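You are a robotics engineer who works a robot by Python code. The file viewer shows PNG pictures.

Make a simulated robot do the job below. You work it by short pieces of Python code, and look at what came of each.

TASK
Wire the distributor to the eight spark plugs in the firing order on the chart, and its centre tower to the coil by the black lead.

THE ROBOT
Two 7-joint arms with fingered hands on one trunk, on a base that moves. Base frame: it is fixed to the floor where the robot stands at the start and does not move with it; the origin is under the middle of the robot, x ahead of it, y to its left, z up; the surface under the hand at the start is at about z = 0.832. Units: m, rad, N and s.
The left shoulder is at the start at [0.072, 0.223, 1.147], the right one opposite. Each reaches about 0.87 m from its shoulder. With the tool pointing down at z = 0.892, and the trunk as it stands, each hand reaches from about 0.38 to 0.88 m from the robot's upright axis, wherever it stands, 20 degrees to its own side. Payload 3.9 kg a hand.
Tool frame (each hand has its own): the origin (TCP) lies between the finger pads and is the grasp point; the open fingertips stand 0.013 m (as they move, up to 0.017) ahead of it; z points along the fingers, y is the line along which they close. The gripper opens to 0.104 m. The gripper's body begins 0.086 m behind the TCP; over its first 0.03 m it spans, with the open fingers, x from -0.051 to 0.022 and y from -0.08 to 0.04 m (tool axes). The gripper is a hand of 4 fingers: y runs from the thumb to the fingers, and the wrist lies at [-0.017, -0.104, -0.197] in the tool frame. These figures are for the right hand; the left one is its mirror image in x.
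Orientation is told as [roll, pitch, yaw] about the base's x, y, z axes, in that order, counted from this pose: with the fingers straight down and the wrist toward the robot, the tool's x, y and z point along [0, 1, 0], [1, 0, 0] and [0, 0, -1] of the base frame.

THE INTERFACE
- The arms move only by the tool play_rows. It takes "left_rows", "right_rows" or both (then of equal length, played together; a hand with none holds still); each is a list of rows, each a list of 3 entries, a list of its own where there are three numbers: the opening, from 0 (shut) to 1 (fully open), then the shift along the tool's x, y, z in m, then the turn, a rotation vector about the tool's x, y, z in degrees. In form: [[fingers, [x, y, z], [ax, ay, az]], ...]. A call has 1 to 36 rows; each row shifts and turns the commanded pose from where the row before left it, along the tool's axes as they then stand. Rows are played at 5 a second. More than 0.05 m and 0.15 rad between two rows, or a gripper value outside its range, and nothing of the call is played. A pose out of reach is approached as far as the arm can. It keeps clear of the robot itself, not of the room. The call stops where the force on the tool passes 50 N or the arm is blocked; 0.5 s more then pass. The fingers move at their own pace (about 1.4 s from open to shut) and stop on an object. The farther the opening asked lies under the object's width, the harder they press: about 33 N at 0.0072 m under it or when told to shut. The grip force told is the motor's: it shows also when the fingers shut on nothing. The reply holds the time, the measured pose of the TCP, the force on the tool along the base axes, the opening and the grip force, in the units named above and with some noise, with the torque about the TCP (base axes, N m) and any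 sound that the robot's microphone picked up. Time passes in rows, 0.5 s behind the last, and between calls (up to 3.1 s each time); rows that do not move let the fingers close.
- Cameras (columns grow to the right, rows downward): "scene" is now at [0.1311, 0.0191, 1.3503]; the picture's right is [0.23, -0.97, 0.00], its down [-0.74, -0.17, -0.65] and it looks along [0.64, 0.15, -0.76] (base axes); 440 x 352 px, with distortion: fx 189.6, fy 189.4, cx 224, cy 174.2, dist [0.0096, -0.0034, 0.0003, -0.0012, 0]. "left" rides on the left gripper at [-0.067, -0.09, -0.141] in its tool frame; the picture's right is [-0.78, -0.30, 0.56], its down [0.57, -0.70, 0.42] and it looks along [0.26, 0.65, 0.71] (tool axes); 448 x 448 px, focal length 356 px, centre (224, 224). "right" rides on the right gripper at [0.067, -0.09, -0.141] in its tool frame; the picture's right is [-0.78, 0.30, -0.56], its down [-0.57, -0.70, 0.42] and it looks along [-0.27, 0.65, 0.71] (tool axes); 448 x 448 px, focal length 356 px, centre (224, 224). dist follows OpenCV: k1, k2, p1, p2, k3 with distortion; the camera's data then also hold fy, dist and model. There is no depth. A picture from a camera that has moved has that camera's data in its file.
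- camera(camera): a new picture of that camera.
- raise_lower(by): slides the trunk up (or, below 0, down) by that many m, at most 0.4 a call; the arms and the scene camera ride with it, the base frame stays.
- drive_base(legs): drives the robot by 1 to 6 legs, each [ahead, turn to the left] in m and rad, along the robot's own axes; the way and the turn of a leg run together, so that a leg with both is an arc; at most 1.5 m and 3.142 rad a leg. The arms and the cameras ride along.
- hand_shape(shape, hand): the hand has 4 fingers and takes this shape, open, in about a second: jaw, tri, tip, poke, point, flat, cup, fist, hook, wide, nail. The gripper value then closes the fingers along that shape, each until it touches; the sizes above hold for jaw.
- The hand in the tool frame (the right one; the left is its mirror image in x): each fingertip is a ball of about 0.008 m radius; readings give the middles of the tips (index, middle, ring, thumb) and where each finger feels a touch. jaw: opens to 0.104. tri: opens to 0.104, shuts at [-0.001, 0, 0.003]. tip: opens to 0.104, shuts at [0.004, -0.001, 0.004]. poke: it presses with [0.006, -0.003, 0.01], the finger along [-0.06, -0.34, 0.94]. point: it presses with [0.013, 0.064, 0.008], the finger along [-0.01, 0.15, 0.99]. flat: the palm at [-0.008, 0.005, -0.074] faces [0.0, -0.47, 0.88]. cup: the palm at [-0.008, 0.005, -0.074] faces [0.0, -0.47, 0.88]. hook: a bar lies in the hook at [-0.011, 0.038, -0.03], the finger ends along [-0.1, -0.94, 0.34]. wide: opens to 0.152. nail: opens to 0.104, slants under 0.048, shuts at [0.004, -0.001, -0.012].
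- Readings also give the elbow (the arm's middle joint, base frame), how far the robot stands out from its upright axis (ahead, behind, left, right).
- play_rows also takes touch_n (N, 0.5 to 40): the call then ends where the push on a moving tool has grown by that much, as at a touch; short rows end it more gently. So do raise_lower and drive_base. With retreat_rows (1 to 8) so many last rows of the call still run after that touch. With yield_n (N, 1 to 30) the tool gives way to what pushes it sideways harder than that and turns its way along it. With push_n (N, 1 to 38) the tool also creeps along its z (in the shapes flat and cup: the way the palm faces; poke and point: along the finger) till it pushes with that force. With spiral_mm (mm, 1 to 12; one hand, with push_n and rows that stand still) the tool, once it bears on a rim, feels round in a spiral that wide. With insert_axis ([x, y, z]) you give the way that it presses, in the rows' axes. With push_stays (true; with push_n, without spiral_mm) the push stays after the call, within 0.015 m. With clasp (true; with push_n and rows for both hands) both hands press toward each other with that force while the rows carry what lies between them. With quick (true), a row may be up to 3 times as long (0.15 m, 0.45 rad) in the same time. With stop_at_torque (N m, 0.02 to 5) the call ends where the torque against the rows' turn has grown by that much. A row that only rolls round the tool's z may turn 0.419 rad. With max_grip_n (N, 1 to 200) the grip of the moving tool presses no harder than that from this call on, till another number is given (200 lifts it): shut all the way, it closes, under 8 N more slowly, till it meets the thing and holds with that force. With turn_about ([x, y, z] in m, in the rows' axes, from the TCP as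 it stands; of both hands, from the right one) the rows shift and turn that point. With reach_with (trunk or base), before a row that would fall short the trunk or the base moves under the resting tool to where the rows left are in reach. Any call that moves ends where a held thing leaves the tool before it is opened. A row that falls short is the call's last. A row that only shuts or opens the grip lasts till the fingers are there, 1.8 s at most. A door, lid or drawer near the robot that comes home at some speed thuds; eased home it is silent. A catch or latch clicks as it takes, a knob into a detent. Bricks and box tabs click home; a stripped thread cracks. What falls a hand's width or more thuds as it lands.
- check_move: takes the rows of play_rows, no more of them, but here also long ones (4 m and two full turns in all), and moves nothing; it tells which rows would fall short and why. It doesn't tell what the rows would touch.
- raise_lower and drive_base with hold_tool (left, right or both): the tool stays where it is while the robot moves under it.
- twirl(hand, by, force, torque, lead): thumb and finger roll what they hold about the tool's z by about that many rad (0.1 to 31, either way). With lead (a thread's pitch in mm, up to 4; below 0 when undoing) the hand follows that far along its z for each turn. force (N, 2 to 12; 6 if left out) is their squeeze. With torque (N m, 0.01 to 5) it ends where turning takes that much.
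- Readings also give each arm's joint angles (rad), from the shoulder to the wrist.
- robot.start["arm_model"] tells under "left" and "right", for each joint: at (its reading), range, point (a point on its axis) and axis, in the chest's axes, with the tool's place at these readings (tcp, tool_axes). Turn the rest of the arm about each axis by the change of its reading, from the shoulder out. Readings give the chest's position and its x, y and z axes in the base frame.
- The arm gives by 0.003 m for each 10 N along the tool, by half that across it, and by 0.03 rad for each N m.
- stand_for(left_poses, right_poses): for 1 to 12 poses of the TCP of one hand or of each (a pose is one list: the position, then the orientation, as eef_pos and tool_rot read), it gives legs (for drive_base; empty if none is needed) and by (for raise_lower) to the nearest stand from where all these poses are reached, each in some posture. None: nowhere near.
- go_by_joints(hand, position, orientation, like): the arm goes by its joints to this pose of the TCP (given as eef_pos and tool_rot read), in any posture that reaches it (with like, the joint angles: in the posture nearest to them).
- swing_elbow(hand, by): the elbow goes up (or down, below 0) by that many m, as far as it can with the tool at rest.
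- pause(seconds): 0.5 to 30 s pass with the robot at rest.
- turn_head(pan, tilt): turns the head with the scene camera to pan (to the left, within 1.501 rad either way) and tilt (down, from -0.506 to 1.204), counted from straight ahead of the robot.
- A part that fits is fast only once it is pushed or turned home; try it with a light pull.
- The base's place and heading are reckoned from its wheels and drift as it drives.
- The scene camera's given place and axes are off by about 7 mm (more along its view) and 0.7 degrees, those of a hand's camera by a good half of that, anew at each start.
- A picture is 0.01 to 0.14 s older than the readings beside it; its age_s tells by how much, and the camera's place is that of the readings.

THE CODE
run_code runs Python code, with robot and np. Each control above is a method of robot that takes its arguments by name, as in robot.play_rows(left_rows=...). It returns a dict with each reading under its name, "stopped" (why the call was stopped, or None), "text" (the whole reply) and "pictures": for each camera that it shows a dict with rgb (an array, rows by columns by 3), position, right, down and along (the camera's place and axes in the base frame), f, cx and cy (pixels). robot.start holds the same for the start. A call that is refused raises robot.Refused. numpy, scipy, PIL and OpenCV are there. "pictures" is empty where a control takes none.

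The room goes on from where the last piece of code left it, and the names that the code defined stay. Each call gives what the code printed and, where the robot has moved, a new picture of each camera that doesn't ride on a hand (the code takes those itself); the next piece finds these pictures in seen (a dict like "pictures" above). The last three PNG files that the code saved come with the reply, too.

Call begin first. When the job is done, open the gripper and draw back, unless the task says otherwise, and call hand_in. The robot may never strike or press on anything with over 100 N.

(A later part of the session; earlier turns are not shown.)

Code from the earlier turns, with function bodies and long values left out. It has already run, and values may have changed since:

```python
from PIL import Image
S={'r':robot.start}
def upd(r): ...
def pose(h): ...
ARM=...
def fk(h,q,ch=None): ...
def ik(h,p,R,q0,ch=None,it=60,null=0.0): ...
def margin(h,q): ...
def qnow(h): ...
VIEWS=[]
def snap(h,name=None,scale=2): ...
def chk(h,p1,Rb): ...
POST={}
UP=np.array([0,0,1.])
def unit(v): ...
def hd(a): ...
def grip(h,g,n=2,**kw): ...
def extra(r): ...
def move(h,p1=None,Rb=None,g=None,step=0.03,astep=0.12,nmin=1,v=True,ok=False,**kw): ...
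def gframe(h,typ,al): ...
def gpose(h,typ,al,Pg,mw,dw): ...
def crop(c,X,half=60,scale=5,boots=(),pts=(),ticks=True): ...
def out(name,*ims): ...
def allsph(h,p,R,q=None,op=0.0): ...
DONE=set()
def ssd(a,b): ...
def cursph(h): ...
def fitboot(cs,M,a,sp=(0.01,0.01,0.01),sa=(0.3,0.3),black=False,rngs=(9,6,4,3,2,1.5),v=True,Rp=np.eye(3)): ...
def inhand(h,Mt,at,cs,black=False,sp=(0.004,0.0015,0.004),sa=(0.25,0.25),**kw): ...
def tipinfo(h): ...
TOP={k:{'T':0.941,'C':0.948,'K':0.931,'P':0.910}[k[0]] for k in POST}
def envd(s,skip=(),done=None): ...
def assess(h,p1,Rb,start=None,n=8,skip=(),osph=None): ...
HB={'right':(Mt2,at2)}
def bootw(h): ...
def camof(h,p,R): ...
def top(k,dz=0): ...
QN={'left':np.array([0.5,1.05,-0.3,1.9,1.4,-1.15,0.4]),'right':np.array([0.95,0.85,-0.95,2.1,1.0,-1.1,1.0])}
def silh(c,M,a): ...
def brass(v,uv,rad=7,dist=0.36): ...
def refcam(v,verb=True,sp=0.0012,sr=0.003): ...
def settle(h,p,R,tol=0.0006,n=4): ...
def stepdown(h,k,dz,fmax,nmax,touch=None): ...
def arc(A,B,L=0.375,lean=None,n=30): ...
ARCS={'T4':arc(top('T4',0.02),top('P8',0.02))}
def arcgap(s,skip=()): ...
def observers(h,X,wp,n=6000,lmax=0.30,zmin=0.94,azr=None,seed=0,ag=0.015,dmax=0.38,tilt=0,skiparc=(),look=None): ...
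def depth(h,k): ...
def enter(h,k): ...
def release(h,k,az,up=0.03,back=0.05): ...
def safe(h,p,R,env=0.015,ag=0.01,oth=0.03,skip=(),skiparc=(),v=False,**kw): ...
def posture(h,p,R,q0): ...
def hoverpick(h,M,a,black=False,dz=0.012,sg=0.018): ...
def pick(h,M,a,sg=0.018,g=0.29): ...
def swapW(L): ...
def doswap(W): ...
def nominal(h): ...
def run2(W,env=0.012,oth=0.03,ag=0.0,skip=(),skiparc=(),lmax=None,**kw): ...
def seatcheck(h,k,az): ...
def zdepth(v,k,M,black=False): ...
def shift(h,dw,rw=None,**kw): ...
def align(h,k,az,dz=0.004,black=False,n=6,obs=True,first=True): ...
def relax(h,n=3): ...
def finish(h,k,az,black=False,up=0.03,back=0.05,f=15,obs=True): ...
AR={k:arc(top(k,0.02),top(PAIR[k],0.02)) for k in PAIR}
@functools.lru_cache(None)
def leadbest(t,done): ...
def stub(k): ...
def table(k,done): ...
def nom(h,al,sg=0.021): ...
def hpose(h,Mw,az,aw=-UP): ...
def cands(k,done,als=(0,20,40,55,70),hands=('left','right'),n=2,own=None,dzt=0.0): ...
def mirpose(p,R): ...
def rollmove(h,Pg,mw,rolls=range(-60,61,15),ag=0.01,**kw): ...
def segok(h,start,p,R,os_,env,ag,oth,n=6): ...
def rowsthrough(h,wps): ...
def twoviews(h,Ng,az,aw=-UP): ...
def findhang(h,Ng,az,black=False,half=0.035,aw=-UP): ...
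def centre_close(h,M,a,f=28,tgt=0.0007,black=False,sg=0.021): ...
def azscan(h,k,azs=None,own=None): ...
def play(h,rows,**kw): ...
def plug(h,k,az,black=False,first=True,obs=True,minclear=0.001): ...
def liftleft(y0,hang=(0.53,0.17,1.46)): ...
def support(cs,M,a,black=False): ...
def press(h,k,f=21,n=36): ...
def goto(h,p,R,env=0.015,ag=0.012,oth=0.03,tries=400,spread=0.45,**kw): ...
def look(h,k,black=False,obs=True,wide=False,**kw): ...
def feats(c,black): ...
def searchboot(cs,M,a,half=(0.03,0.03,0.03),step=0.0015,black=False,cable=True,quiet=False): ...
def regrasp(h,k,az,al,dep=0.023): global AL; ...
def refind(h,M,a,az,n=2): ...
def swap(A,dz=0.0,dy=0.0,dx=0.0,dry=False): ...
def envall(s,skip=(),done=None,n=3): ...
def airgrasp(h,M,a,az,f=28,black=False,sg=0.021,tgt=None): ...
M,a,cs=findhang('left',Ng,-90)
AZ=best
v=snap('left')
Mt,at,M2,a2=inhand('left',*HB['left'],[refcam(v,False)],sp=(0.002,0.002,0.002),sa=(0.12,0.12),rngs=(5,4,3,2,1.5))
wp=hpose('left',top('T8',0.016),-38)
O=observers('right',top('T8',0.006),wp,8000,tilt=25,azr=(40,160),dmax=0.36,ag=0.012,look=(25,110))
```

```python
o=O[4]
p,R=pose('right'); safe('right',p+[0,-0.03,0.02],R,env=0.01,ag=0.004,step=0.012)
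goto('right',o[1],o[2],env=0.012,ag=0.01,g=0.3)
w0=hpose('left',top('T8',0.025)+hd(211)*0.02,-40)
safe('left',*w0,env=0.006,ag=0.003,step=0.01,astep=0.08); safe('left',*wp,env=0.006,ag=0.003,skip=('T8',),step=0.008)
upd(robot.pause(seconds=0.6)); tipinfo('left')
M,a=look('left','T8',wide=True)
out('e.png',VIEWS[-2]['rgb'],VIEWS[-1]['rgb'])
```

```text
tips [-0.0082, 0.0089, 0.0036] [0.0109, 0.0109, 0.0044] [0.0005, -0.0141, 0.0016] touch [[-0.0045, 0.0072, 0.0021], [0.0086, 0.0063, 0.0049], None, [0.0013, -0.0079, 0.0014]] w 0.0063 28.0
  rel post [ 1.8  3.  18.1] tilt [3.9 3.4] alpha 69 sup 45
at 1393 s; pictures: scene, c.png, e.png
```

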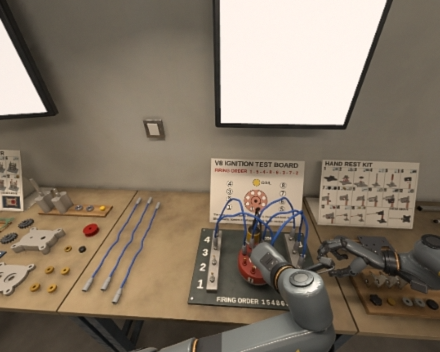

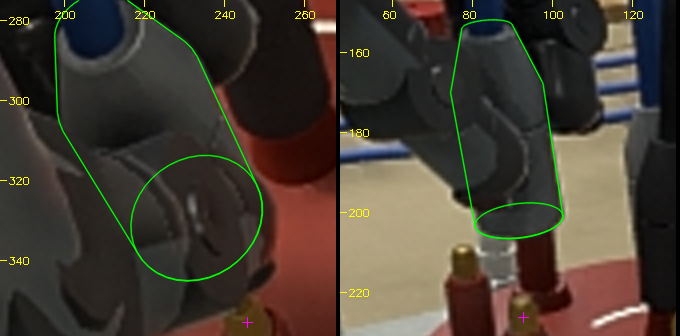

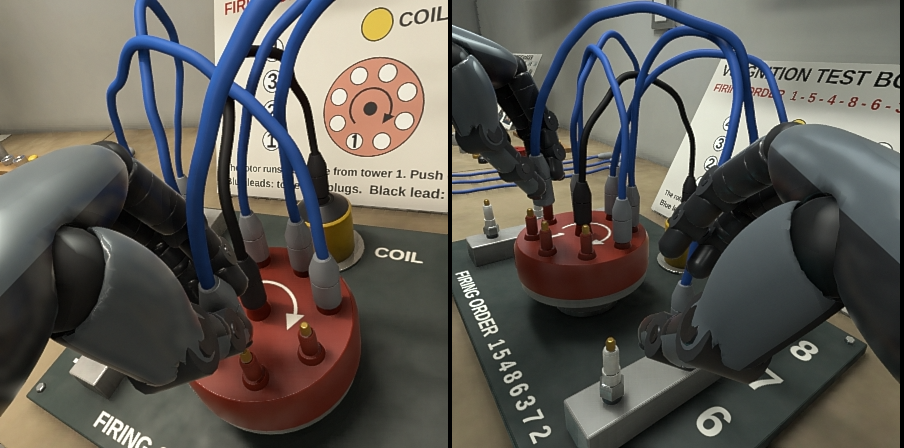

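```python
seatcheck('left','T8',-38)
ok=align('left','T8',-38); print(ok)
if ok:
    print(enter('left','T8'))
    p,R=pose('left'); r=move('left',p-UP*0.006,R,step=0.001,touch_n=4,v=False); print('depth',depth('left','T8'),r['left_force'])
    relax('left',2)
    M,a=look('left','T8')
    if -(M-top('T8'))[2]>0.008:
        grip('left',0.22,3,max_grip_n=200); upd(robot.pause(seconds=1.5)); tipinfo('left')
        c=refcam(snap('right'),False); M1,a1=fitboot([c],M,a,sp=(0.001,0.001,0.003),sa=(0.1,0.1),v=False,rngs=(6,4,3,2,1.5)); print((M1-top('T8'))*1000,a1)
        out('d.png',crop(c,M1+UP*0.015,45,6,[(M1,a1)]))
```

```text
seat clearance (0.0039049970368151155, 'T1') arc 0.012 oth 0.125
  rel post [1.  0.7 5.4] tilt [1.2 0.7] alpha 69 sup 47
  rel post [-0.3 -0.4  4.8] tilt [ 0.2 -0.5] alpha 69 sup 48
True
  entered, depth 8.0 xy [-0.6 -0.2] [-0.6, 0.7, 1.3]
True
  ! ['touch@6']
depth 11.130818032663248 [0.3, 0.8, 0.3]
  relaxed [0.  0.9 0. ]
  rel post [ -0.8  -0.5 -12.2] tilt [-1.3 -1.2] alpha 69 sup 49
  tips [-0.0077, 0.02, 0.0041] [0.0112, 0.0194, 0.0035] [-0.0006, -0.0208, 0.0031] touch None w 0.0231 0.0
[ -0.6497   0.1461 -12.1408] [-0.081   0.0267 -0.9964]
at 1404 s; pictures: scene, c.png, d.png
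```

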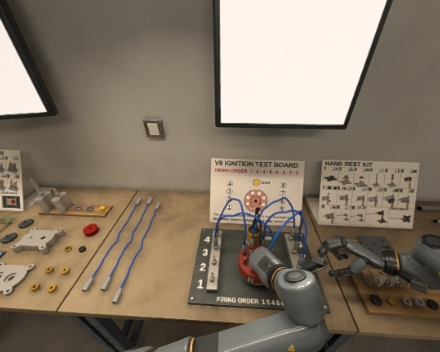

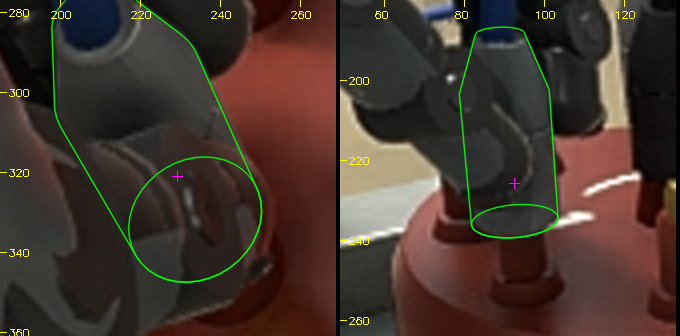

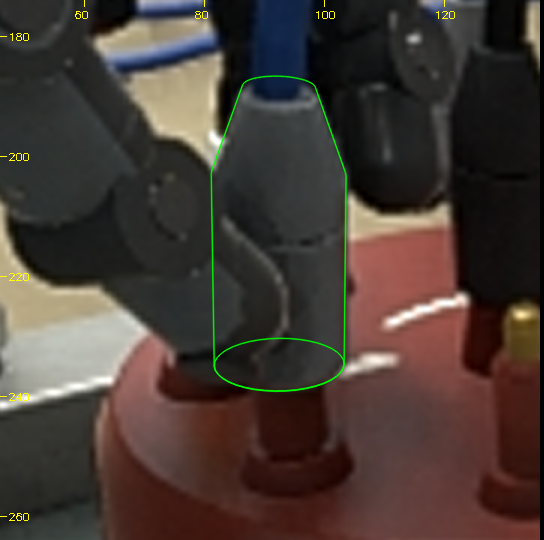

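```python
grip('left',0.27,2); HB.pop('left')
p,R=pose('left'); move('left',p+UP*0.012-hd(-38)*0.004,R,step=0.004,v=False,touch_n=4)
p,R=pose('left'); move('left',p+UP*0.012-hd(-38)*0.05,R,step=0.006,touch_n=4)
c=refcam(snap('right'),False); M1,a1=fitboot([c],M1,a1,sp=(0.001,0.001,0.003),sa=(0.1,0.1),v=False,rngs=(6,4,3,2,1.5)); print((M1-top('T8'))*1000,a1)
out('d.png',crop(c,M1+UP*0.015,45,6,[(M1,a1)]))
HB['right']=nom('right',50)
for az in (0,10,20,30,40):
    p,R=hpose('right',top('T7',-0.023),az); q,e=ik('right',p,R,QN['right'],it=40,null=0.1)
    print('R',az,envall(allsph('right',p,R,None,0.003),('T7',)),'%.2f%s'%(margin('right',q),'X' if e>0.002 else ''),arcgap(allsph('right',p,R,q,0.003),('T7',)))
wp=hpose('right',top('T7',0.005),15)
O=observers('left',top('T7',0.006),wp,8000,tilt=25,azr=(50,170),dmax=0.36,ag=0.012,look=(-110,-20))
HB.pop('right')
```

```text
L p [0.451, -0.0187, 0.9767] rot [-0.369, -0.122, 0.909] F [0.1, 0.4, 0.0] w 0.0266 0.2 q [0.24, 0.08, -1.08, 1.88, -0.64, -1.9, 1.92] 
[ -0.7098   0.3133 -11.6484] [-0.0808  0.0235 -0.9965]
R 0 T8:12(13) C:13(12) cap:16(20) 0.22 0.021
R 10 T8:8(12) C:15(10) cap:16(20) 0.31 0.025
R 20 T8:5(12) T6:14(0) cap:16(20) 0.42 0.023
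R 30 T8:4(12) T6:11(0) cap:16(20) 0.55 0.02
R 40 T8:4(12) T6:8(0) cap:16(20) 0.49 0.017
  0 az -130 tilt 17 [0.454 0.06  0.945] look -60 down 23 dist 0.31 [240. 182.]
  1 az -120 tilt 24 [0.487 0.057 0.945] look -60 down 21 dist 0.30 [301. 207.]
  2 az -89 tilt 20 [0.424 0.092 0.94 ] look -41 down 19 dist 0.33 [377. 183.]
  3 az -76 tilt 12 [0.382 0.055 0.944] look -28 down 24 dist 0.33 [365. 168.]
at 1408 s; pictures: scene, d.png
```

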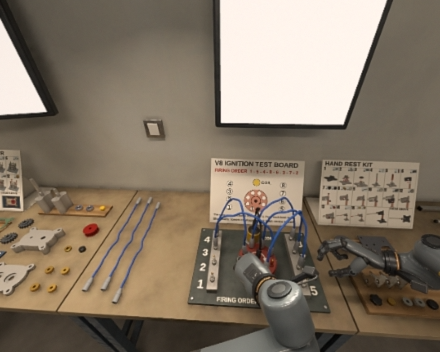

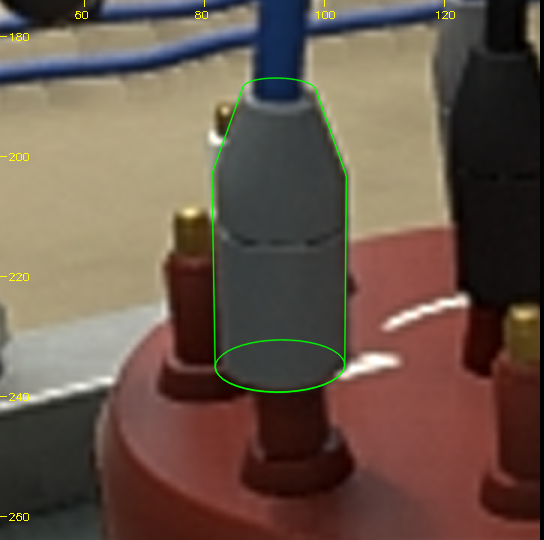

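```python
HB['right']=nom('right',50)
wp=hpose('right',top('T7',0.005),15)
O=observers('left',top('T7',0.006),wp,14000,tilt=25,azr=(90,170),dmax=0.36,ag=0.012,look=(-88,-62))
HB.pop('right')
DONE.add('T8'); ARCS['tmp']=np.array([np.r_[top('T8',z),0.009] for z in np.arange(-0.01,0.12,0.01)])
o=min(O,key=lambda o:abs(o[5]+74))
goto('left',o[1],o[2],env=0.012,ag=0.008,g=0.3)
AL=45; m,d=gframe('right',1,AL); pg,Rg=gpose('right',1,AL,M1-a1*0.0195,-UP,hd(22)); AL=50
pre=pg-Rg@d*0.04+UP*0.012
goto('right',pre,Rg,env=0.01,ag=0.006,g=0.32)
DONE.discard('T8'); ARCS.pop('tmp')
upd(robot.pause(seconds=0.6)); cs=[refcam(snap('right'),False),refcam(snap('left'),False)]
M1,a1=fitboot(cs,M1,a1,sp=(0.002,0.002,0.003),sa=(0.1,0.1),v=False,rngs=(6,4,3,2,1.5)); print((M1-top('T8'))*1000,a1)
out('d.png',*[crop(c,M1+UP*0.015,45,4,[(M1,a1)]) for c in cs]); out('e.png',VIEWS[-2]['rgb'],VIEWS[-1]['rgb'])
```

```text
0 az -130 tilt 24 [0.473 0.076 0.954] look -64 down 20 dist 0.33 [270. 205.]
  ! ['right hand out of reach, approached as far as the arm can: r']
Traceback (most recent call last):
  File "code169", line 10, in <module>
    goto('right',pre,Rg,env=0.01,ag=0.006,g=0.32)
    ~~~~^^^^^^^^^^^^^^^^^^^^^^^^^^^^^^^^^^^^^^^^^
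  File "code124", line 18, in goto
    for w in via+[(p,R)]: move(h,*w,v=False,**kw)
                          ~~~~^^^^^^^^^^^^^^^^^^^
  File "code18", line 22, in move
    if not ok and (r['short'] or (r['stopped'] and 'touch_n' not in kw)): raise Halt(str(r['stopped'])+str(extra(r)))
                                                                          ^^^^^^^^^^^^^^^^^^^^^^^^^^^^^^^^^^^^^^^^^^^
Halt: None['right hand out of reach, approached as far as the arm can: row 6 (row 6: joint 5 at its end (1 is at the shoulder); short by 0.006 m and 0.122 rad)']
at 1415 s; pictures: scene
```

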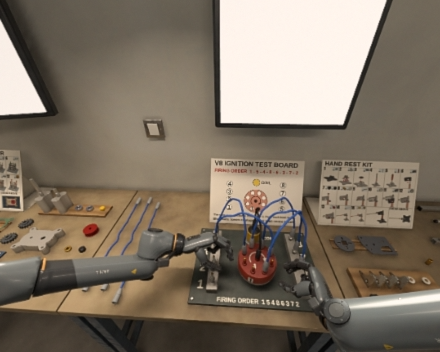

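```python
print(pose('right')[0],qnow('right').round(2)); print(ARM['right']['rg'].round(2).T); print(QN)
q,e=ik('right',pre,Rg,QN['right'],null=0.1); print(q.round(2),e)
p,R=pose('right'); q,e=ik('right',p,R,QN['right'],null=0.1); print(q.round(2),e)
print(S['r']['right_elbow'])
```

```text
[ 0.4657 -0.1071  0.96  ] [ 1.5   1.19 -2.13  2.36  2.86  1.02 -0.02]
[[-1.15 -0.4  -2.57  0.03 -2.86 -2.01 -3.  ]
 [ 2.97  2.57  2.57  2.51  2.86  2.01  3.  ]]
{'left': array([ 0.5 ,  1.05, -0.3 ,  1.9 ,  1.4 , -1.15,  0.4 ]), 'right': array([ 0.95,  0.85, -0.95,  2.1 ,  1.  , -1.1 ,  1.  ])}
[-0.18  0.19 -0.9   2.04 -0.94 -1.46  2.28] 2.7656432203466952e-05
[-0.27  0.76 -0.63  2.23 -0.3  -0.61  1.85] 1.3504880861973321e-05
[0.2898, -0.4234, 1.343]
at 1415 s; pictures: none, as the robot has not moved
```

```python
p,R=pose('right')
pf,Rf=gpose('right',1,AL,[0.50,-0.30,1.06],-UP,hd(100))
safe('right',p+[-0.01,-0.03,0.03],R,env=0.01,ag=0.006,step=0.012)
goto('right',pf,Rf,env=0.015,ag=0.015)
print(qnow('right').round(2))
pt,Rt=gpose('right',1,AL,[0.50,-0.28,1.08],-UP,hd(60)); q,e=ik('right',pt,Rt,[0.4,0.7,-1,2.1,0,-1.3,1.8],null=0.1); print(q.round(2),e)
q0_=qnow('right'); o_=[]
for t in np.linspace(0,1,14):
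    qq=q0_+(q-q0_)*t;p_,R_,_,_=fk('right',qq);s=allsph('right',p_,R_,qq,0.01);o_.append((envd(s)[0],ssd(s,cursph('left')),arcgap(s)))
print(np.round(o_,3).T)
```

```text
[ 1.55  1.85 -1.87  1.98  2.69 -0.52 -0.3 ]
[-0.29  0.86  0.09  2.44  0.62 -1.06  1.33] 3.4152882400443134e-05
[[0.152 0.118 0.087 0.068 0.062 0.064 0.046 0.035 0.034 0.043 0.07  0.091 0.111 0.162]
 [0.345 0.305 0.267 0.232 0.2   0.172 0.149 0.134 0.129 0.137 0.164 0.209 0.261 0.325]
 [0.125 0.094 0.068 0.046 0.038 0.042 0.036 0.023 0.015 0.014 0.019 0.024 0.056 0.127]]
at 1419 s; pictures: scene
```

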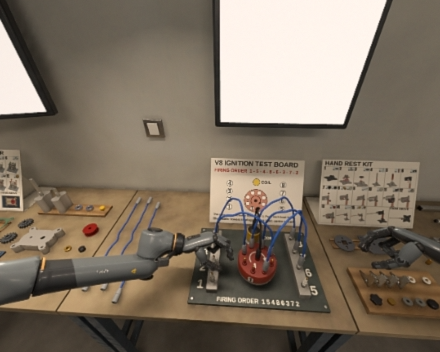

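```python
r=upd(robot.swing_elbow(hand='right',by=-0.25)); print(qnow('right').round(2),r['right_elbow'],extra(r))
pt,Rt=gpose('right',1,AL,[0.46,-0.16,1.0],-UP,hd(40))
print(assess('right',pt,Rt), chk('right',pt,Rt)[:100])
```

```text
[-0.15  1.34  0.1   2.03  1.88 -0.85  0.25] [0.0728, -0.5058, 1.2247] ['right hand out of reach, approached as far as the arm can: row 1']
{'err': 0.0, 'mg': 0.04, 'env': (0.082, 'P5'), 'oth': 0.192, 'q': array([-0.28,  0.51, -0.6 ,  2.4 , -0.44, -1.27,  1.85])} every row is in reach
right fingertips at the last pose, as now bent (base frame): [[0.481, -0.174,
at 1422 s; pictures: scene
```

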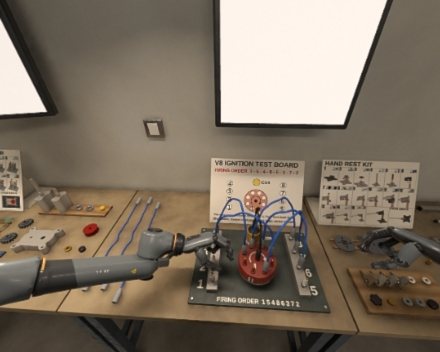

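```python
safe('right',pt,Rt,step=0.015,astep=0.08,g=0.32); print(qnow('right').round(2))
goto('right',pre,Rg,env=0.01,ag=0.006,g=0.32); print(qnow('right').round(2))
DONE.discard('T8'); ARCS.pop('tmp')
upd(robot.pause(seconds=0.6)); cs=[refcam(snap('right'),False),refcam(snap('left'),False)]
M1,a1=fitboot(cs,M1,a1,sp=(0.002,0.002,0.003),sa=(0.1,0.1),v=False,rngs=(6,4,3,2,1.5)); print((M1-top('T8'))*1000,a1)
out('d.png',*[crop(c,M1+UP*0.015,45,4,[(M1,a1)]) for c in cs]); out('e.png',VIEWS[-2]['rgb'],VIEWS[-1]['rgb'])
```

```text
[-0.26  0.56 -0.63  2.41 -0.44 -1.28  1.91]
[-0.16  0.21 -0.92  2.04 -0.92 -1.49  2.28]
[ -0.1786   0.1158 -11.3991] [-0.0573  0.0376 -0.9976]
at 1427 s; pictures: scene, d.png, e.png
```

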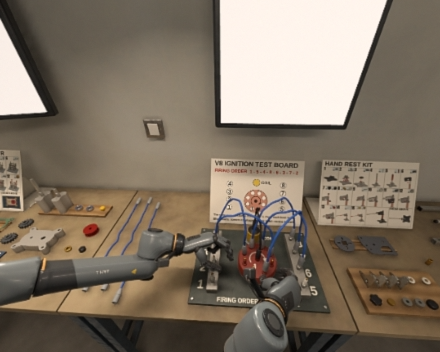

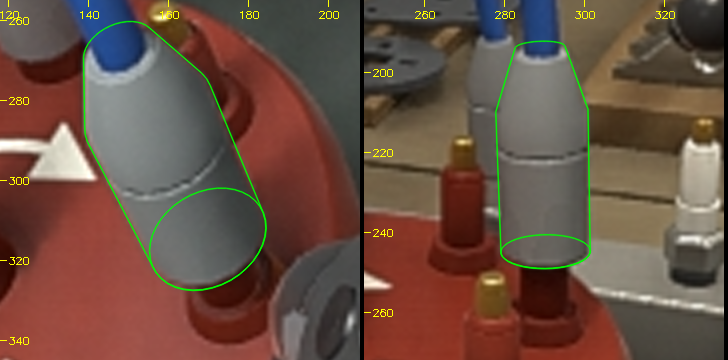

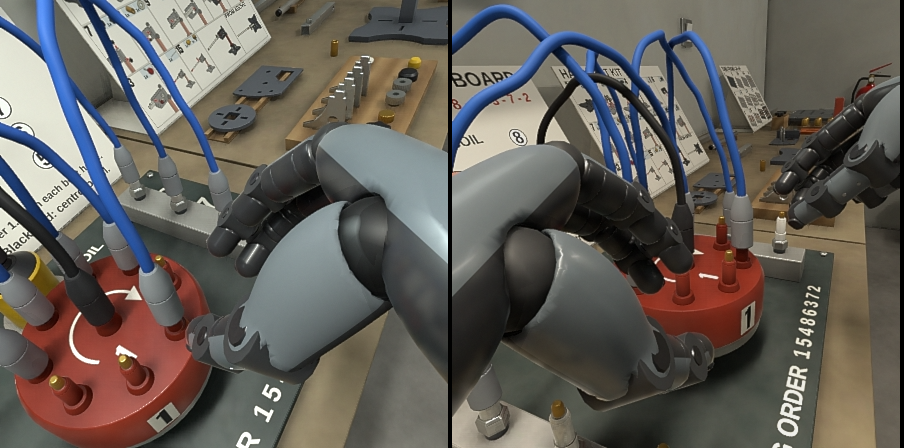

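```python
AL=46
m,d=gframe('right',1,AL); pg,Rg=gpose('right',1,AL,M1-a1*0.0195,a1,hd(22)); pg=pg-Rg@d*0.0002
print(envall(allsph('right',pg,Rg,None,0.007),('T8',)))
move('right',pg-Rg@d*0.02+UP*0.003,Rg,step=0.006,v=False,g=0.31)
move('right',pg,Rg,step=0.004,v=False,touch_n=4); upd(robot.pause(seconds=0.6))
centre_close('right',M1,a1,28,tgt=0.0002,sg=0.0195); AL=50
im=Image.open('c.png').copy(); im.save('e.png')
p,R=pose('right'); r=move('right',p+UP*0.024,R,step=0.003,touch_n=6); tipinfo('right')
M,a=look('right','T8')
```

```text
T1:9(10) T7:10(0) cap:24(20)
  err d 0.7 m -2.0 y -0.3
  err d 1.9 m 1.6 y -1.9
  err d 1.2 m -0.7 y -0.2
  err d -1.6 m 0.0 y -1.3
  err d 1.5 m -0.7 y 1.8
  err d 0.2 m -0.2 y 0.5
  tips [0.0082, 0.0112, 0.0041] [-0.0112, 0.0113, 0.0046] [0.0007, -0.0141, 0.0028] touch [[0.006, 0.0079, 0.0023], [-0.0101, 0.0071, 0.0051], None, [-0.0012, -0.009, 0.0018]] w 0.0097 27.8
  inhand M [-0.0154 -0.0024  0.019 ] a [-0.6776 -0.0263  0.735 ] alpha 47.3 s 0.0196 off [-0.0004 -0.0008 -0.0004]
R p [0.493, -0.0515, 0.978] rot [0.73, 0.058, -1.187] F [-0.2, 0.3, 0.5] w 0.0096 27.8 q [0.07, 0.21, -0.91, 1.99, -0.69, -1.64, 2.28] 
  tips [0.0082, 0.0112, 0.0041] [-0.0112, 0.0113, 0.0046] [-0.0007, -0.015, 0.0022] touch [[0.0057, 0.008, 0.0018], [-0.0096, 0.0076, 0.0053], None, [-0.0015, -0.0091, 0.003]] w 0.0096 27.8
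  rel post [-1.5  4.1 13.1] tilt [-5.1  7.2] alpha 46 sup 44
at 1442 s; pictures: scene, e.png, c.png
```

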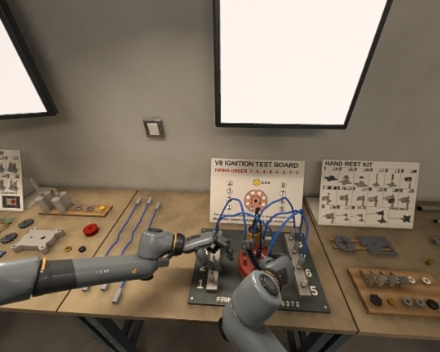

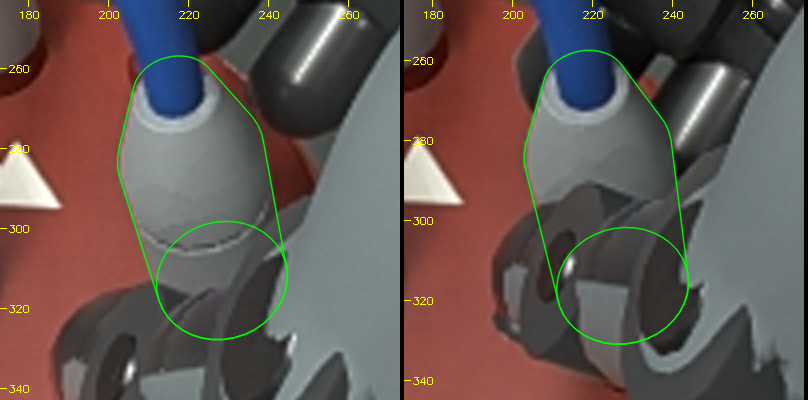

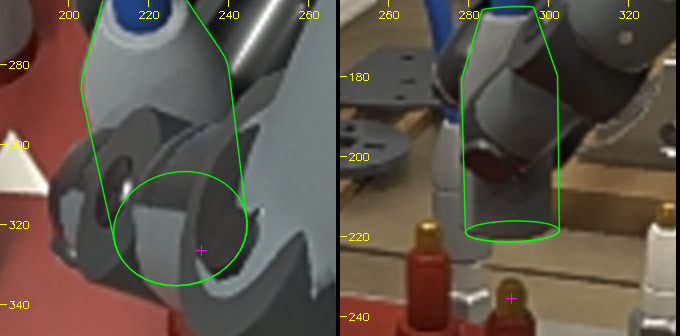

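```python
for az in (5,10,15,20,25):
    p,R=hpose('right',top('T7',-0.023),az); q,e=ik('right',p,R,qnow('right'),it=40,null=0.1)
    print('R',az,envall(allsph('right',p,R,None,0.002),('T7',)),'%.2f%s'%(margin('right',q),'X' if e>0.002 else ''),arcgap(allsph('right',p,R,q,0.003),('T7',)))
AZ=12
safe('right',*hpose('right',top('T7',0.013),AZ),env=0.004,ag=0.002,skip=('T7',),skiparc=('T7',),step=0.008); upd(robot.pause(seconds=0.6))
M,a=look('right','T7',wide=True); tipinfo('right')
```

```text
R 5 T8:7(13) C:13(11) cap:15(20) 0.33 0.023
R 10 T8:6(13) C:15(11) T6:15(0) 0.39 0.024
R 15 T8:4(13) T6:13(0) cap:15(20) 0.45 0.022
R 20 T8:3(13) T6:12(0) cap:15(20) 0.51 0.021
R 25 T8:2(13) T6:10(0) cap:15(20) 0.58 0.019
  rel post [-2.1  2.2 15.7] tilt [-1.2  0.3] alpha 45 sup 33
  tips [0.0079, 0.012, 0.0027] [-0.0107, 0.0114, 0.0033] [-0.0005, -0.0151, 0.002] touch [[0.0059, 0.0066, 0.0012], [-0.01, 0.005, 0.0046], None, [0.0001, -0.0091, 0.0024]] w 0.0103 19.9
at 1444 s; pictures: scene, c.png
```

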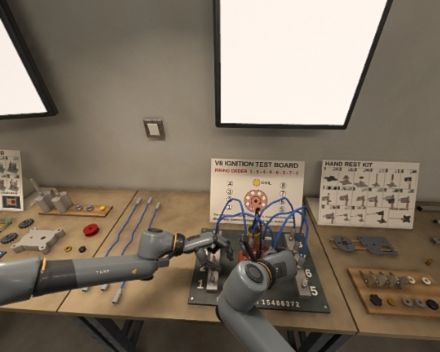

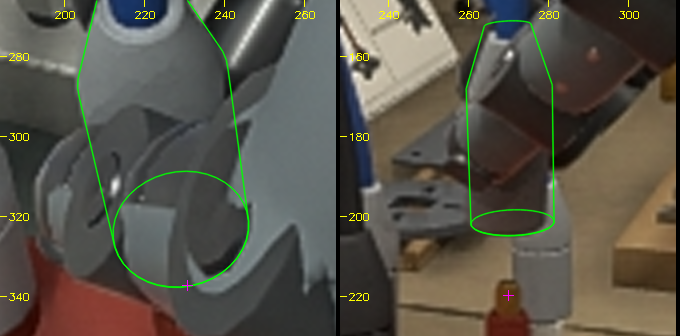

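```python
grip('right',0.0,2,max_grip_n=28); tipinfo('right')
AZ=8
sn=plug('right','T7',AZ); tipinfo('right')
```

```text
tips [0.0084, 0.0112, 0.0039] [-0.0107, 0.0114, 0.0033] [-0.0005, -0.0151, 0.002] touch [[0.006, 0.007, 0.0005], [-0.0098, 0.0057, 0.0045], None, [-0.0004, -0.0099, 0.0018]] w 0.0104 19.7
  seat clearance (0.003722201450838746, 'T8') arc 0.027 oth 0.073
  rel post [-0.6  1.4  4.7] tilt [0.2 1.2] alpha 45 sup 32
  rel post [-0.5 -1.   4.7] tilt [ 0.2 -0.6] alpha 45 sup 34
  ! ['touch@4']
  entered, depth -4.4 xy [-0.3  0.4] [-0.6, 0.5, 2.2]
Traceback (most recent call last):
  File "code176", line 3, in <module>
    sn=plug('right','T7',AZ); tipinfo('right')
  File "code109", line 11, in plug
    if not enter(h,k): raise Halt('did not enter')
                       ^^^^^^^^^^^^^^^^^^^^^^^^^^^
Halt: did not enter
at 1449 s; pictures: scene, c.png
```

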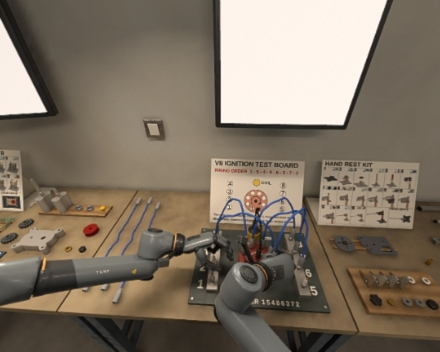

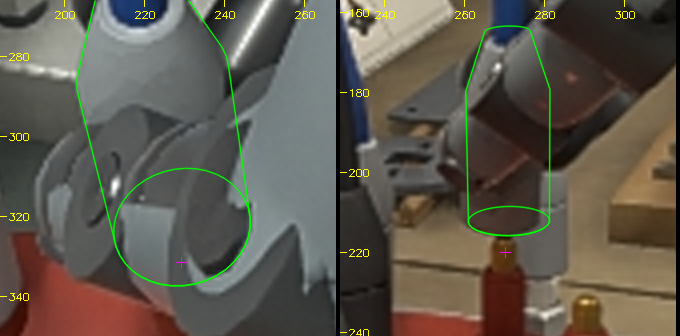

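```python
r=upd(robot.pause(seconds=1)); print(r['right_force'],r.get('right_torque')); tipinfo('right')
M,a=look('right','T7',wide=False); print(HB['right'])
cs=[refcam(VIEWS[-2],False),refcam(VIEWS[-1],False)]
out('e.png',*[crop(c,M-a*0.018,45,7) for c in cs])
```

```text
[0.1, -0.2, 1.2] None
  tips [0.0079, 0.0123, 0.0026] [-0.0119, 0.0109, 0.0031] [-0.0005, -0.0151, 0.002] touch [[0.0062, 0.0081, 0.0009], [-0.0083, 0.0068, 0.0062], None, [-0.0002, -0.0102, 0.0018]] w 0.0105 23.3
  rel post [-0.1 -0.1  3.3] tilt [ 0.2 -0.1] alpha 45 sup 30
(array([-0.0165, -0.0064,  0.0153]), array([-0.6999, -0.0968,  0.7076]))
at 1450 s; pictures: scene, c.png, e.png
```

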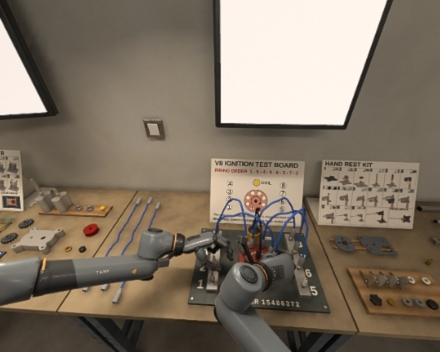

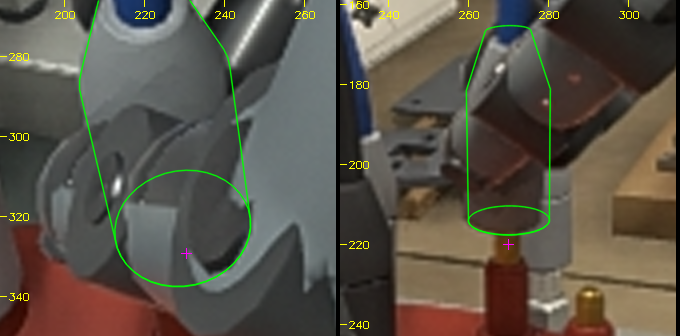

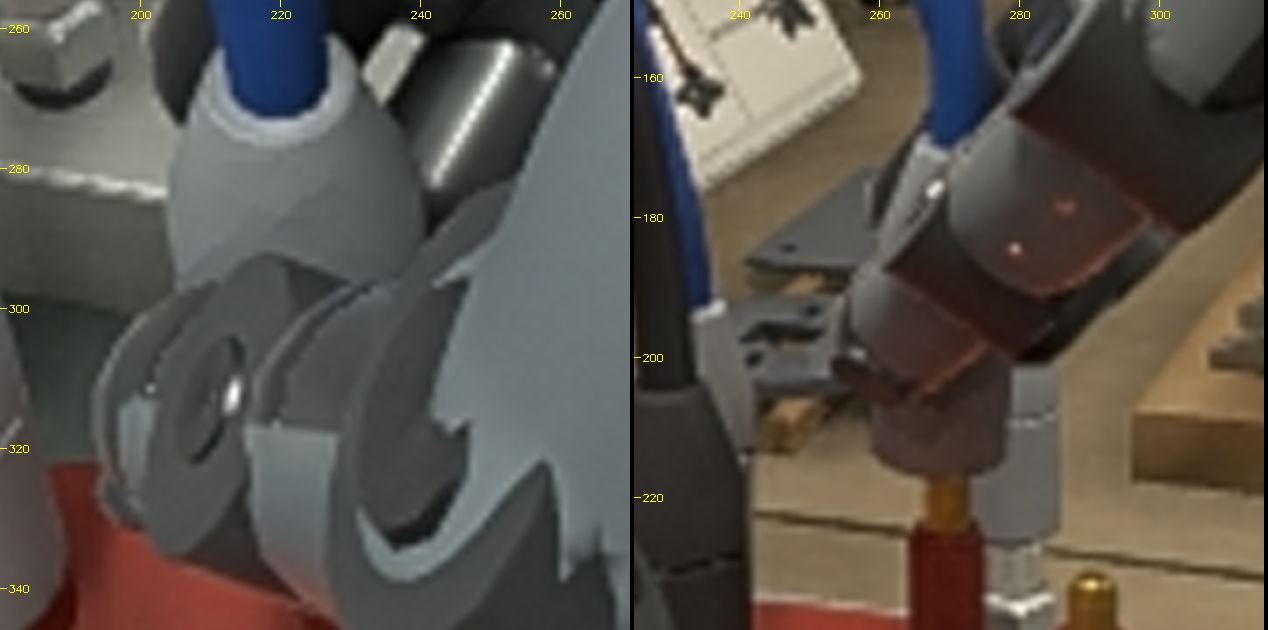

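```python
p,R=pose('right')
ims=[]
for M0,a0 in (((-0.0154,-0.0024,0.019),(-0.678,-0.026,0.735)),((-0.0154,-0.004,0.019),(-0.678,-0.12,0.735))):
    M,a=fitboot(cs,p+R@np.array(M0),R@unit(np.array(a0)),sp=(0.001,)*3,sa=(0.05,0.05),Rp=R,v=True,rngs=(3,2,1.5))
    print(R.T@(M-p),R.T@a,(M-top('T7'))*1000,np.degrees(a[:2]),support(cs,M,a)); ims+=[crop(c,M-a*0.018,40,4,[(M,a)],[POST['T7']]) for c in cs]
out('e.png',*ims)
```

```text
fit M [ 0.5243 -0.0768  0.9436] a [ 0.0825 -0.0415 -0.9957] n [30, 16] rms 0.79 sd [0.0002 0.0002 0.0003 0.0059 0.0061]
[-0.0149 -0.0033  0.0182] [-0.6497 -0.0459  0.7588] [ 3.545  -2.7809  2.6454] [ 4.7273 -2.377 ] 30.302582947851693
fit M [ 0.5239 -0.0759  0.9432] a [ 0.0614 -0.0004 -0.9981] n [32, 14] rms 0.90 sd [0.0002 0.0003 0.0003 0.0082 0.0072]
[-0.0154 -0.0043  0.0183] [-0.659  -0.0895  0.7468] [ 3.1569 -1.9216  2.2001] [ 3.5159 -0.0245] 24.86808933836809
at 1450 s; pictures: e.png
```

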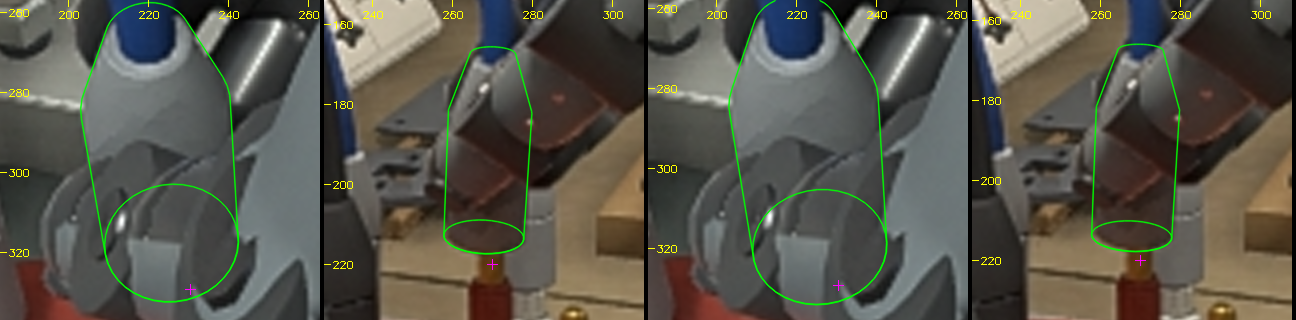

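```python
HB['right']=(np.array([-0.0152,-0.0040,0.0178]),unit(np.array([-0.662,-0.06,0.747])))
p,R=pose('right'); move('right',p+UP*0.003,R,v=False)
pt,Rt=hpose('right',top('T7',0.005),AZ); move('right',pt,Rt,step=0.003,v=False); settle('right',pt,Rt,tol=0.0006)
print(((bootw('right')[0]-top('T7'))*1000).round(1))
print(enter('right','T7'))
cs=[refcam(snap('right'),False),refcam(snap('left'),False)]; M,a=bootw('right')
out('e.png',*[crop(c,M-a*0.018,45,6,[(M,a)]) for c in cs])
```

```text
settle right 1 [-0.0003  0.0005 -0.0008]
[ 0.4 -0.6  5.8]
  ! ['touch@5']
  entered, depth -1.5 xy [-0.6 -0.1] [-1.2, 0.1, 1.1]
False
at 1454 s; pictures: scene, e.png
```

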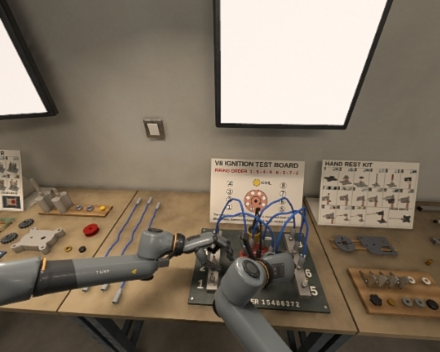

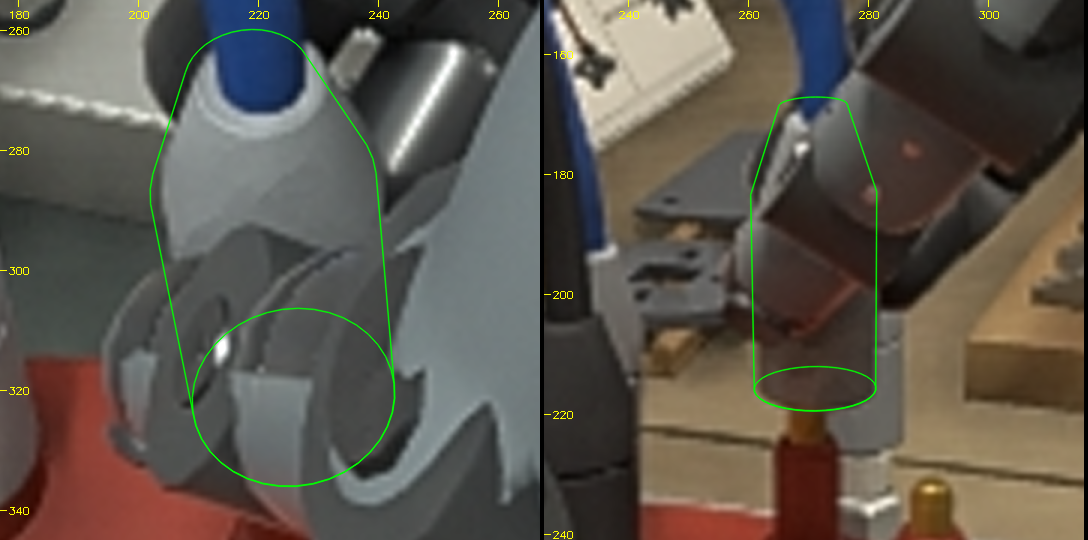

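```python
for i in range(7):
    r=upd(robot.pause(seconds=0.8)); F=np.array(r['right_force']); print('depth %.1f'%depth('right','T7'),((bootw('right')[0]-POST['T7'])[:2]*1000).round(1),F)
    if F[2]>4: break
    play('right',[[0.0,(pose('right')[1].T@(-UP*0.0012)).tolist(),[0,0,0]]])
cs=[refcam(snap('right'),False),refcam(snap('left'),False)]; M,a=bootw('right'); tipinfo('right')
out('e.png',*[crop(c,M-a*0.018,45,6) for c in cs])
```

```text
depth -1.6 [-0.5 -0.1] [ 0.1  0.2 -0.4]
depth -1.0 [-0.5 -0.3] [0.5 2.3 1.4]
depth 1.5 [ 0.1 -0.5] [0.  1.3 0.9]
depth 2.5 [-0.4 -0.3] [-0.2  0.9 -1. ]
depth 1.6 [-0.2  0.3] [-0.8  0.5  0.4]
depth 4.1 [-0.3 -0.5] [0.3 1.1 0.2]
depth 4.4 [-0.4 -0.7] [-0.1  1.6  2.6]
  tips [0.0084, 0.0116, 0.0031] [-0.0111, 0.0099, 0.0032] [-0.0007, -0.0147, 0.0021] touch [[0.0049, 0.0069, 0.0011], [-0.0098, 0.0059, 0.0049], None, [-0.0017, -0.0098, 0.002]] w 0.0101 28.3
at 1463 s; pictures: scene, e.png
```

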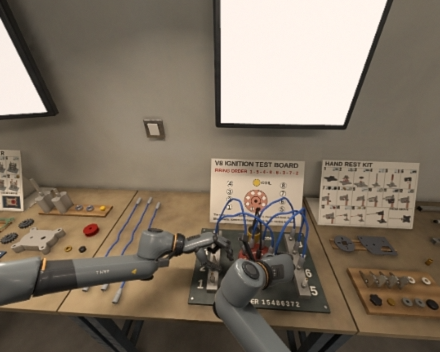

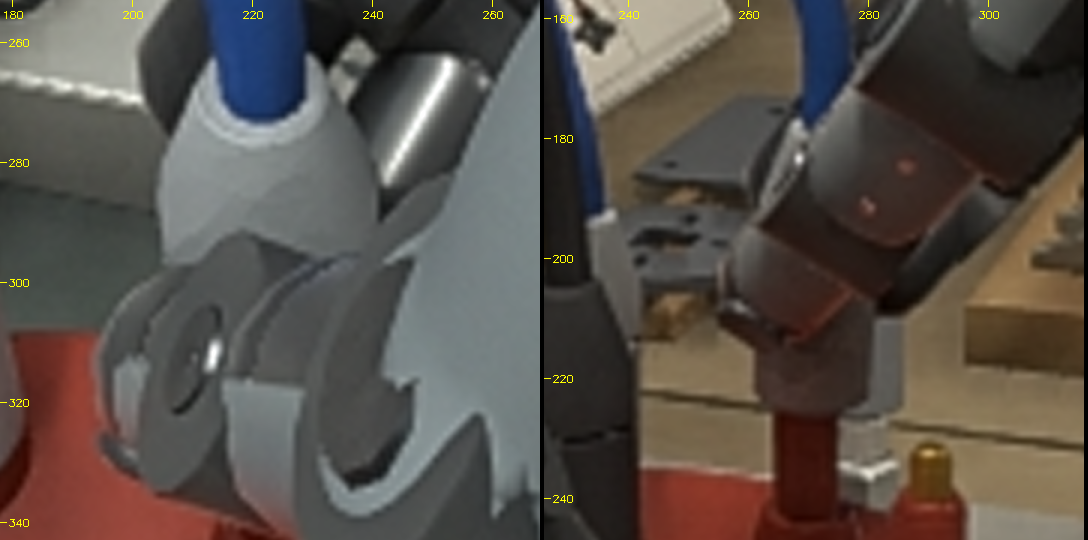

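```python
def feel(h,k,dmax=11.5,n=12,dz=0.0013,fz=4):
    for i in range(n):
        r=upd(robot.pause(seconds=0.8)); F=np.array(r[h+'_force']); print('depth %.1f'%depth(h,k),((bootw(h)[0]-POST[k])[:2]*1000).round(1),F)
        if depth(h,k)>dmax: return True
        lat=np.r_[F[:2],0]; L=np.linalg.norm(lat); d=(lat/L*min(0.0012,L*0.0006) if L>0.8 else 0*lat)-UP*(dz if F[2]<fz else 0)
        if F[2]>=fz and L<=0.8: return False
        play(h,[[0.0,(pose(h)[1].T@d).tolist(),[0,0,0]]])
    return False
print(feel('right','T7'))
cs=[refcam(snap('right'),False),refcam(snap('left'),False)]; M,a=bootw('right'); tipinfo('right')
out('e.png',*[crop(c,M-a*0.018,45,6) for c in cs])
```

```text
depth 4.4 [-0.6 -0.6] [-0.1  0.3  2.4]
depth 5.8 [-0.8 -0.9] [1.4 0.5 5.8]
depth 5.8 [-0.6 -0.8] [-1.1  0.7  6.4]
depth 5.8 [-0.6 -0.8] [-0.7  0.2  5.7]
False
  tips [0.0084, 0.0116, 0.0031] [-0.0111, 0.0099, 0.0032] [-0.0007, -0.0147, 0.0021] touch [[0.0059, 0.007, 0.0014], [-0.01, 0.0066, 0.0054], None, [-0.0011, -0.0098, 0.0019]] w 0.0102 27.7
at 1468 s; pictures: scene, e.png
```

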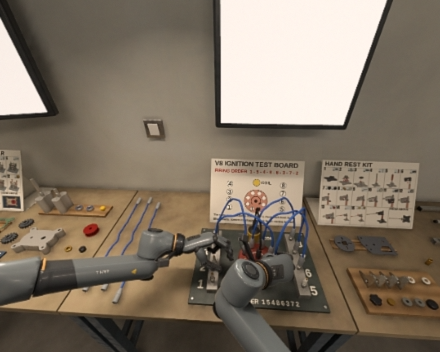

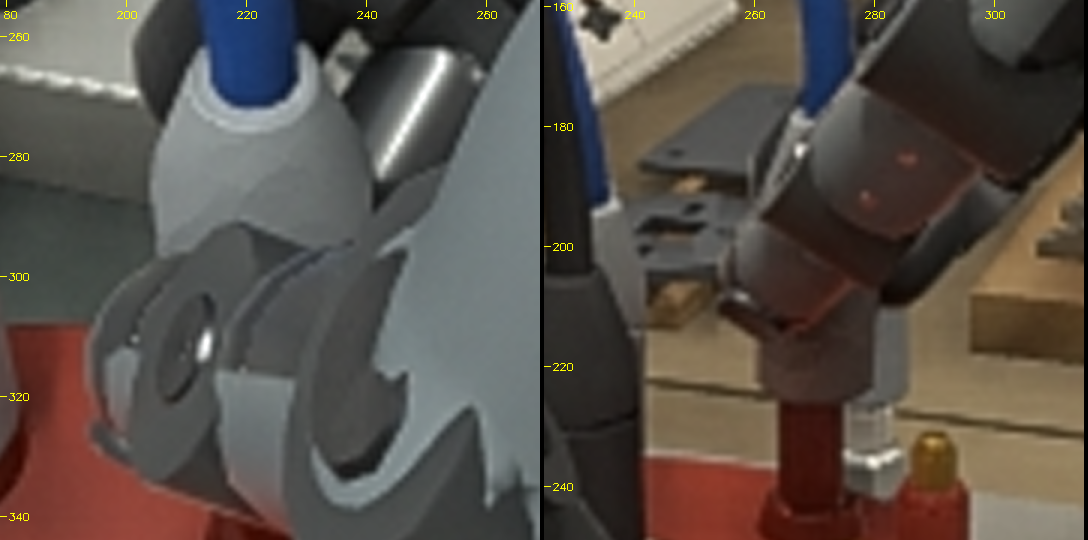

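```python
def nudge(h,d): play(h,[[0.0,(pose(h)[1].T@np.array(d,float)).tolist(),[0,0,0]]])
nudge('right',[0,0,0.002]); nudge('right',[0.0004,0.0022,0])
print(feel('right','T7'))
cs=[refcam(snap('right'),False),refcam(snap('left'),False)]; M,a=bootw('right'); tipinfo('right')
out('e.png',*[crop(c,M-a*0.018,45,6) for c in cs])
```

```text
depth 4.5 [0.  0.6] [-1.3 -2.4  2.9]
depth 4.6 [-0.2  0.1] [ 0.3 -0.9  4.5]
depth 4.6 [-0.2  0.2] [-0.4 -1.1  4.1]
depth 6.1 [-0.9  1.1] [0.5 0.2 4.8]
False
  tips [0.0074, 0.0121, 0.0028] [-0.0111, 0.011, 0.0032] [0.0, -0.0135, 0.0018] touch [[0.0055, 0.0081, 0.0013], [-0.0101, 0.0054, 0.0057], None, [-0.0019, -0.0086, 0.0021]] w 0.0103 27.9
at 1473 s; pictures: scene, e.png
```

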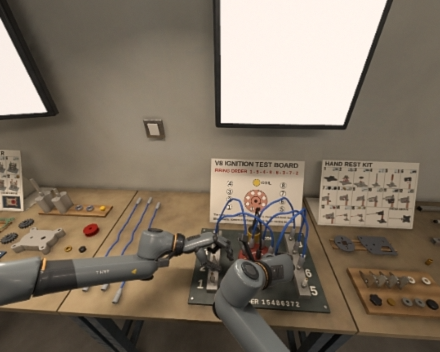

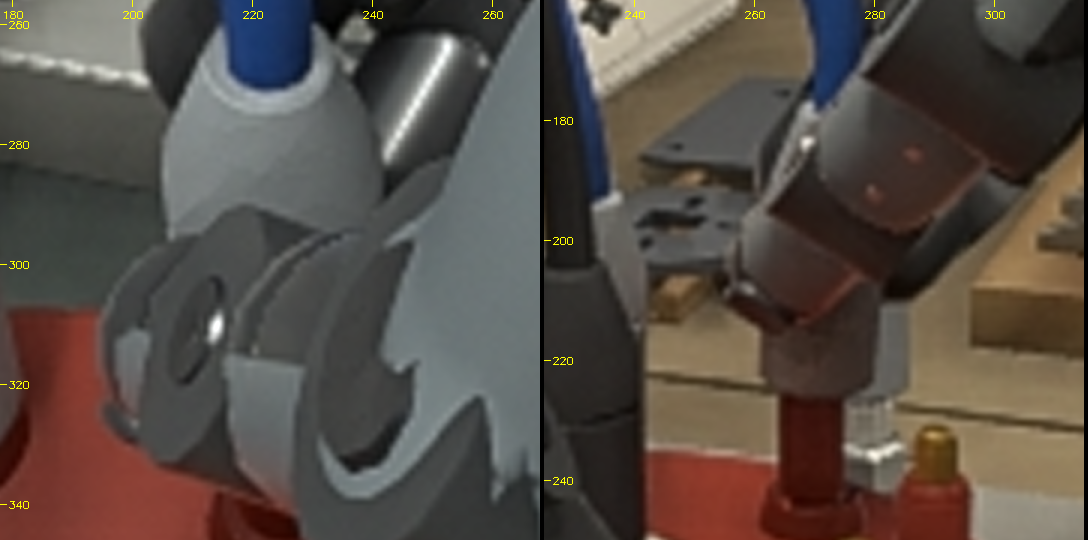

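```python
def tryoff(h,k,offs,zup=0.002,dgo=0.013):
    R0_=pose(h)[1]
    for ox,oy in offs:
        p,R=pose(h); M,a=bootw(h); move(h,p+UP*(TOP[k]-zup-M[2]),R0_,step=0.002,v=False)
        pt=top(k,-zup)+[ox/1000,oy/1000,0]-R0_@HB[h][0]; move(h,pt,R0_,step=0.002,v=False); upd(robot.pause(seconds=0.5))
        e=pt-pose(h)[0]
        if np.linalg.norm(e[:2])>0.0006: nudge(h,e*[0.7,0.7,0])
        r0=upd(robot.pause(seconds=0.6))
        r=play(h,[[0.0,(R0_.T@(-UP*0.001)).tolist(),[0,0,0]]]*int((dgo-zup)*1000),touch_n=4)
        print((ox,oy),'F0',r0[h+'_force'],'depth %.1f'%depth(h,k),((bootw(h)[0]-POST[k])[:2]*1000).round(1),r[h+'_force'])
        if depth(h,k)>8: return True
    return False
print(tryoff('right','T7',[(-0.5,2.5),(1.2,2.0),(-2.0,2.5),(0,4)]))
cs=[refcam(snap('right'),False),refcam(snap('left'),False)]; M,a=bootw('right'); tipinfo('right')
out('e.png',*[crop(c,M-a*0.018,45,6) for c in cs])
```

```text
(-0.5, 2.5) F0 [0.1, 0.1, 0.2] depth 10.8 [-1.2  3.9] [0.7, -1.2, 3.0]
True
  tips [0.008, 0.0114, 0.0023] [-0.0116, 0.0108, 0.003] [0.0, -0.0135, 0.0018] touch [[0.0051, 0.0081, 0.0014], [-0.0085, 0.0068, 0.005], None, [-0.0012, -0.0088, 0.0024]] w 0.0107 27.8
at 1480 s; pictures: scene, e.png
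```

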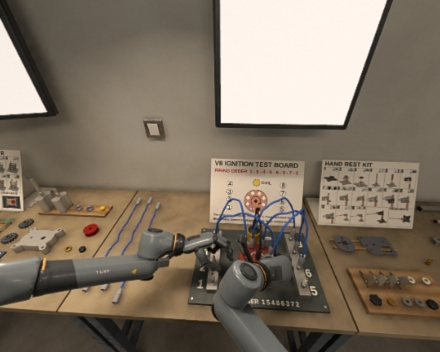

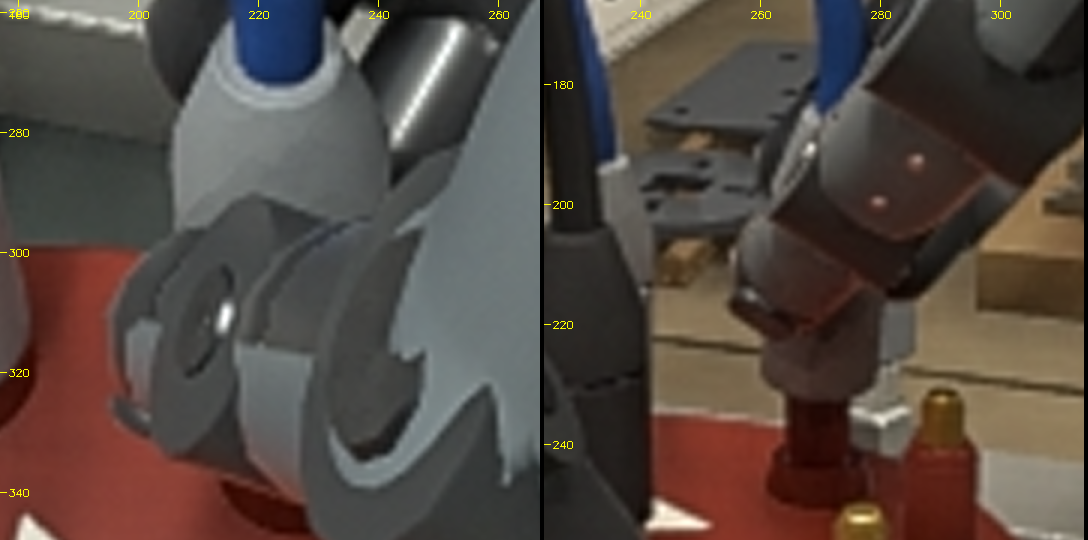

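```python
relax('right')
sn=press('right','T7',f=22); print(sn)
if not sn:
    relax('right'); sn=press('right','T7',f=25); print(sn)
tipinfo('right')
out('d.png',zdepth(snap('left'),'T7',top('T7',-0.023)),crop(refcam(VIEWS[-1],False),top('T7',-0.005),45,6))
```

```text
relaxed [ 0.5 -0.2  2.8]
  ! ['touch@21']
  pressed, depth 18.6 [3.2, -1.1, 4.7] 0.0106
False
  relaxed [-0.1  0.1  4. ]
  ! ['touch@33']
  pressed, depth 35.6 [4.4, -0.2, 5.5] 0.01
False
  tips [0.0084, 0.0127, 0.0024] [-0.0114, 0.0105, 0.0031] [0.0069, -0.0118, 0.0019] touch [[0.0065, 0.0083, 0.0028], [-0.0091, 0.0068, 0.0042], None, [0.0048, -0.0061, 0.0009]] w 0.01 29.7
  seen depth 25.0
at 1495 s; pictures: scene, d.png
```

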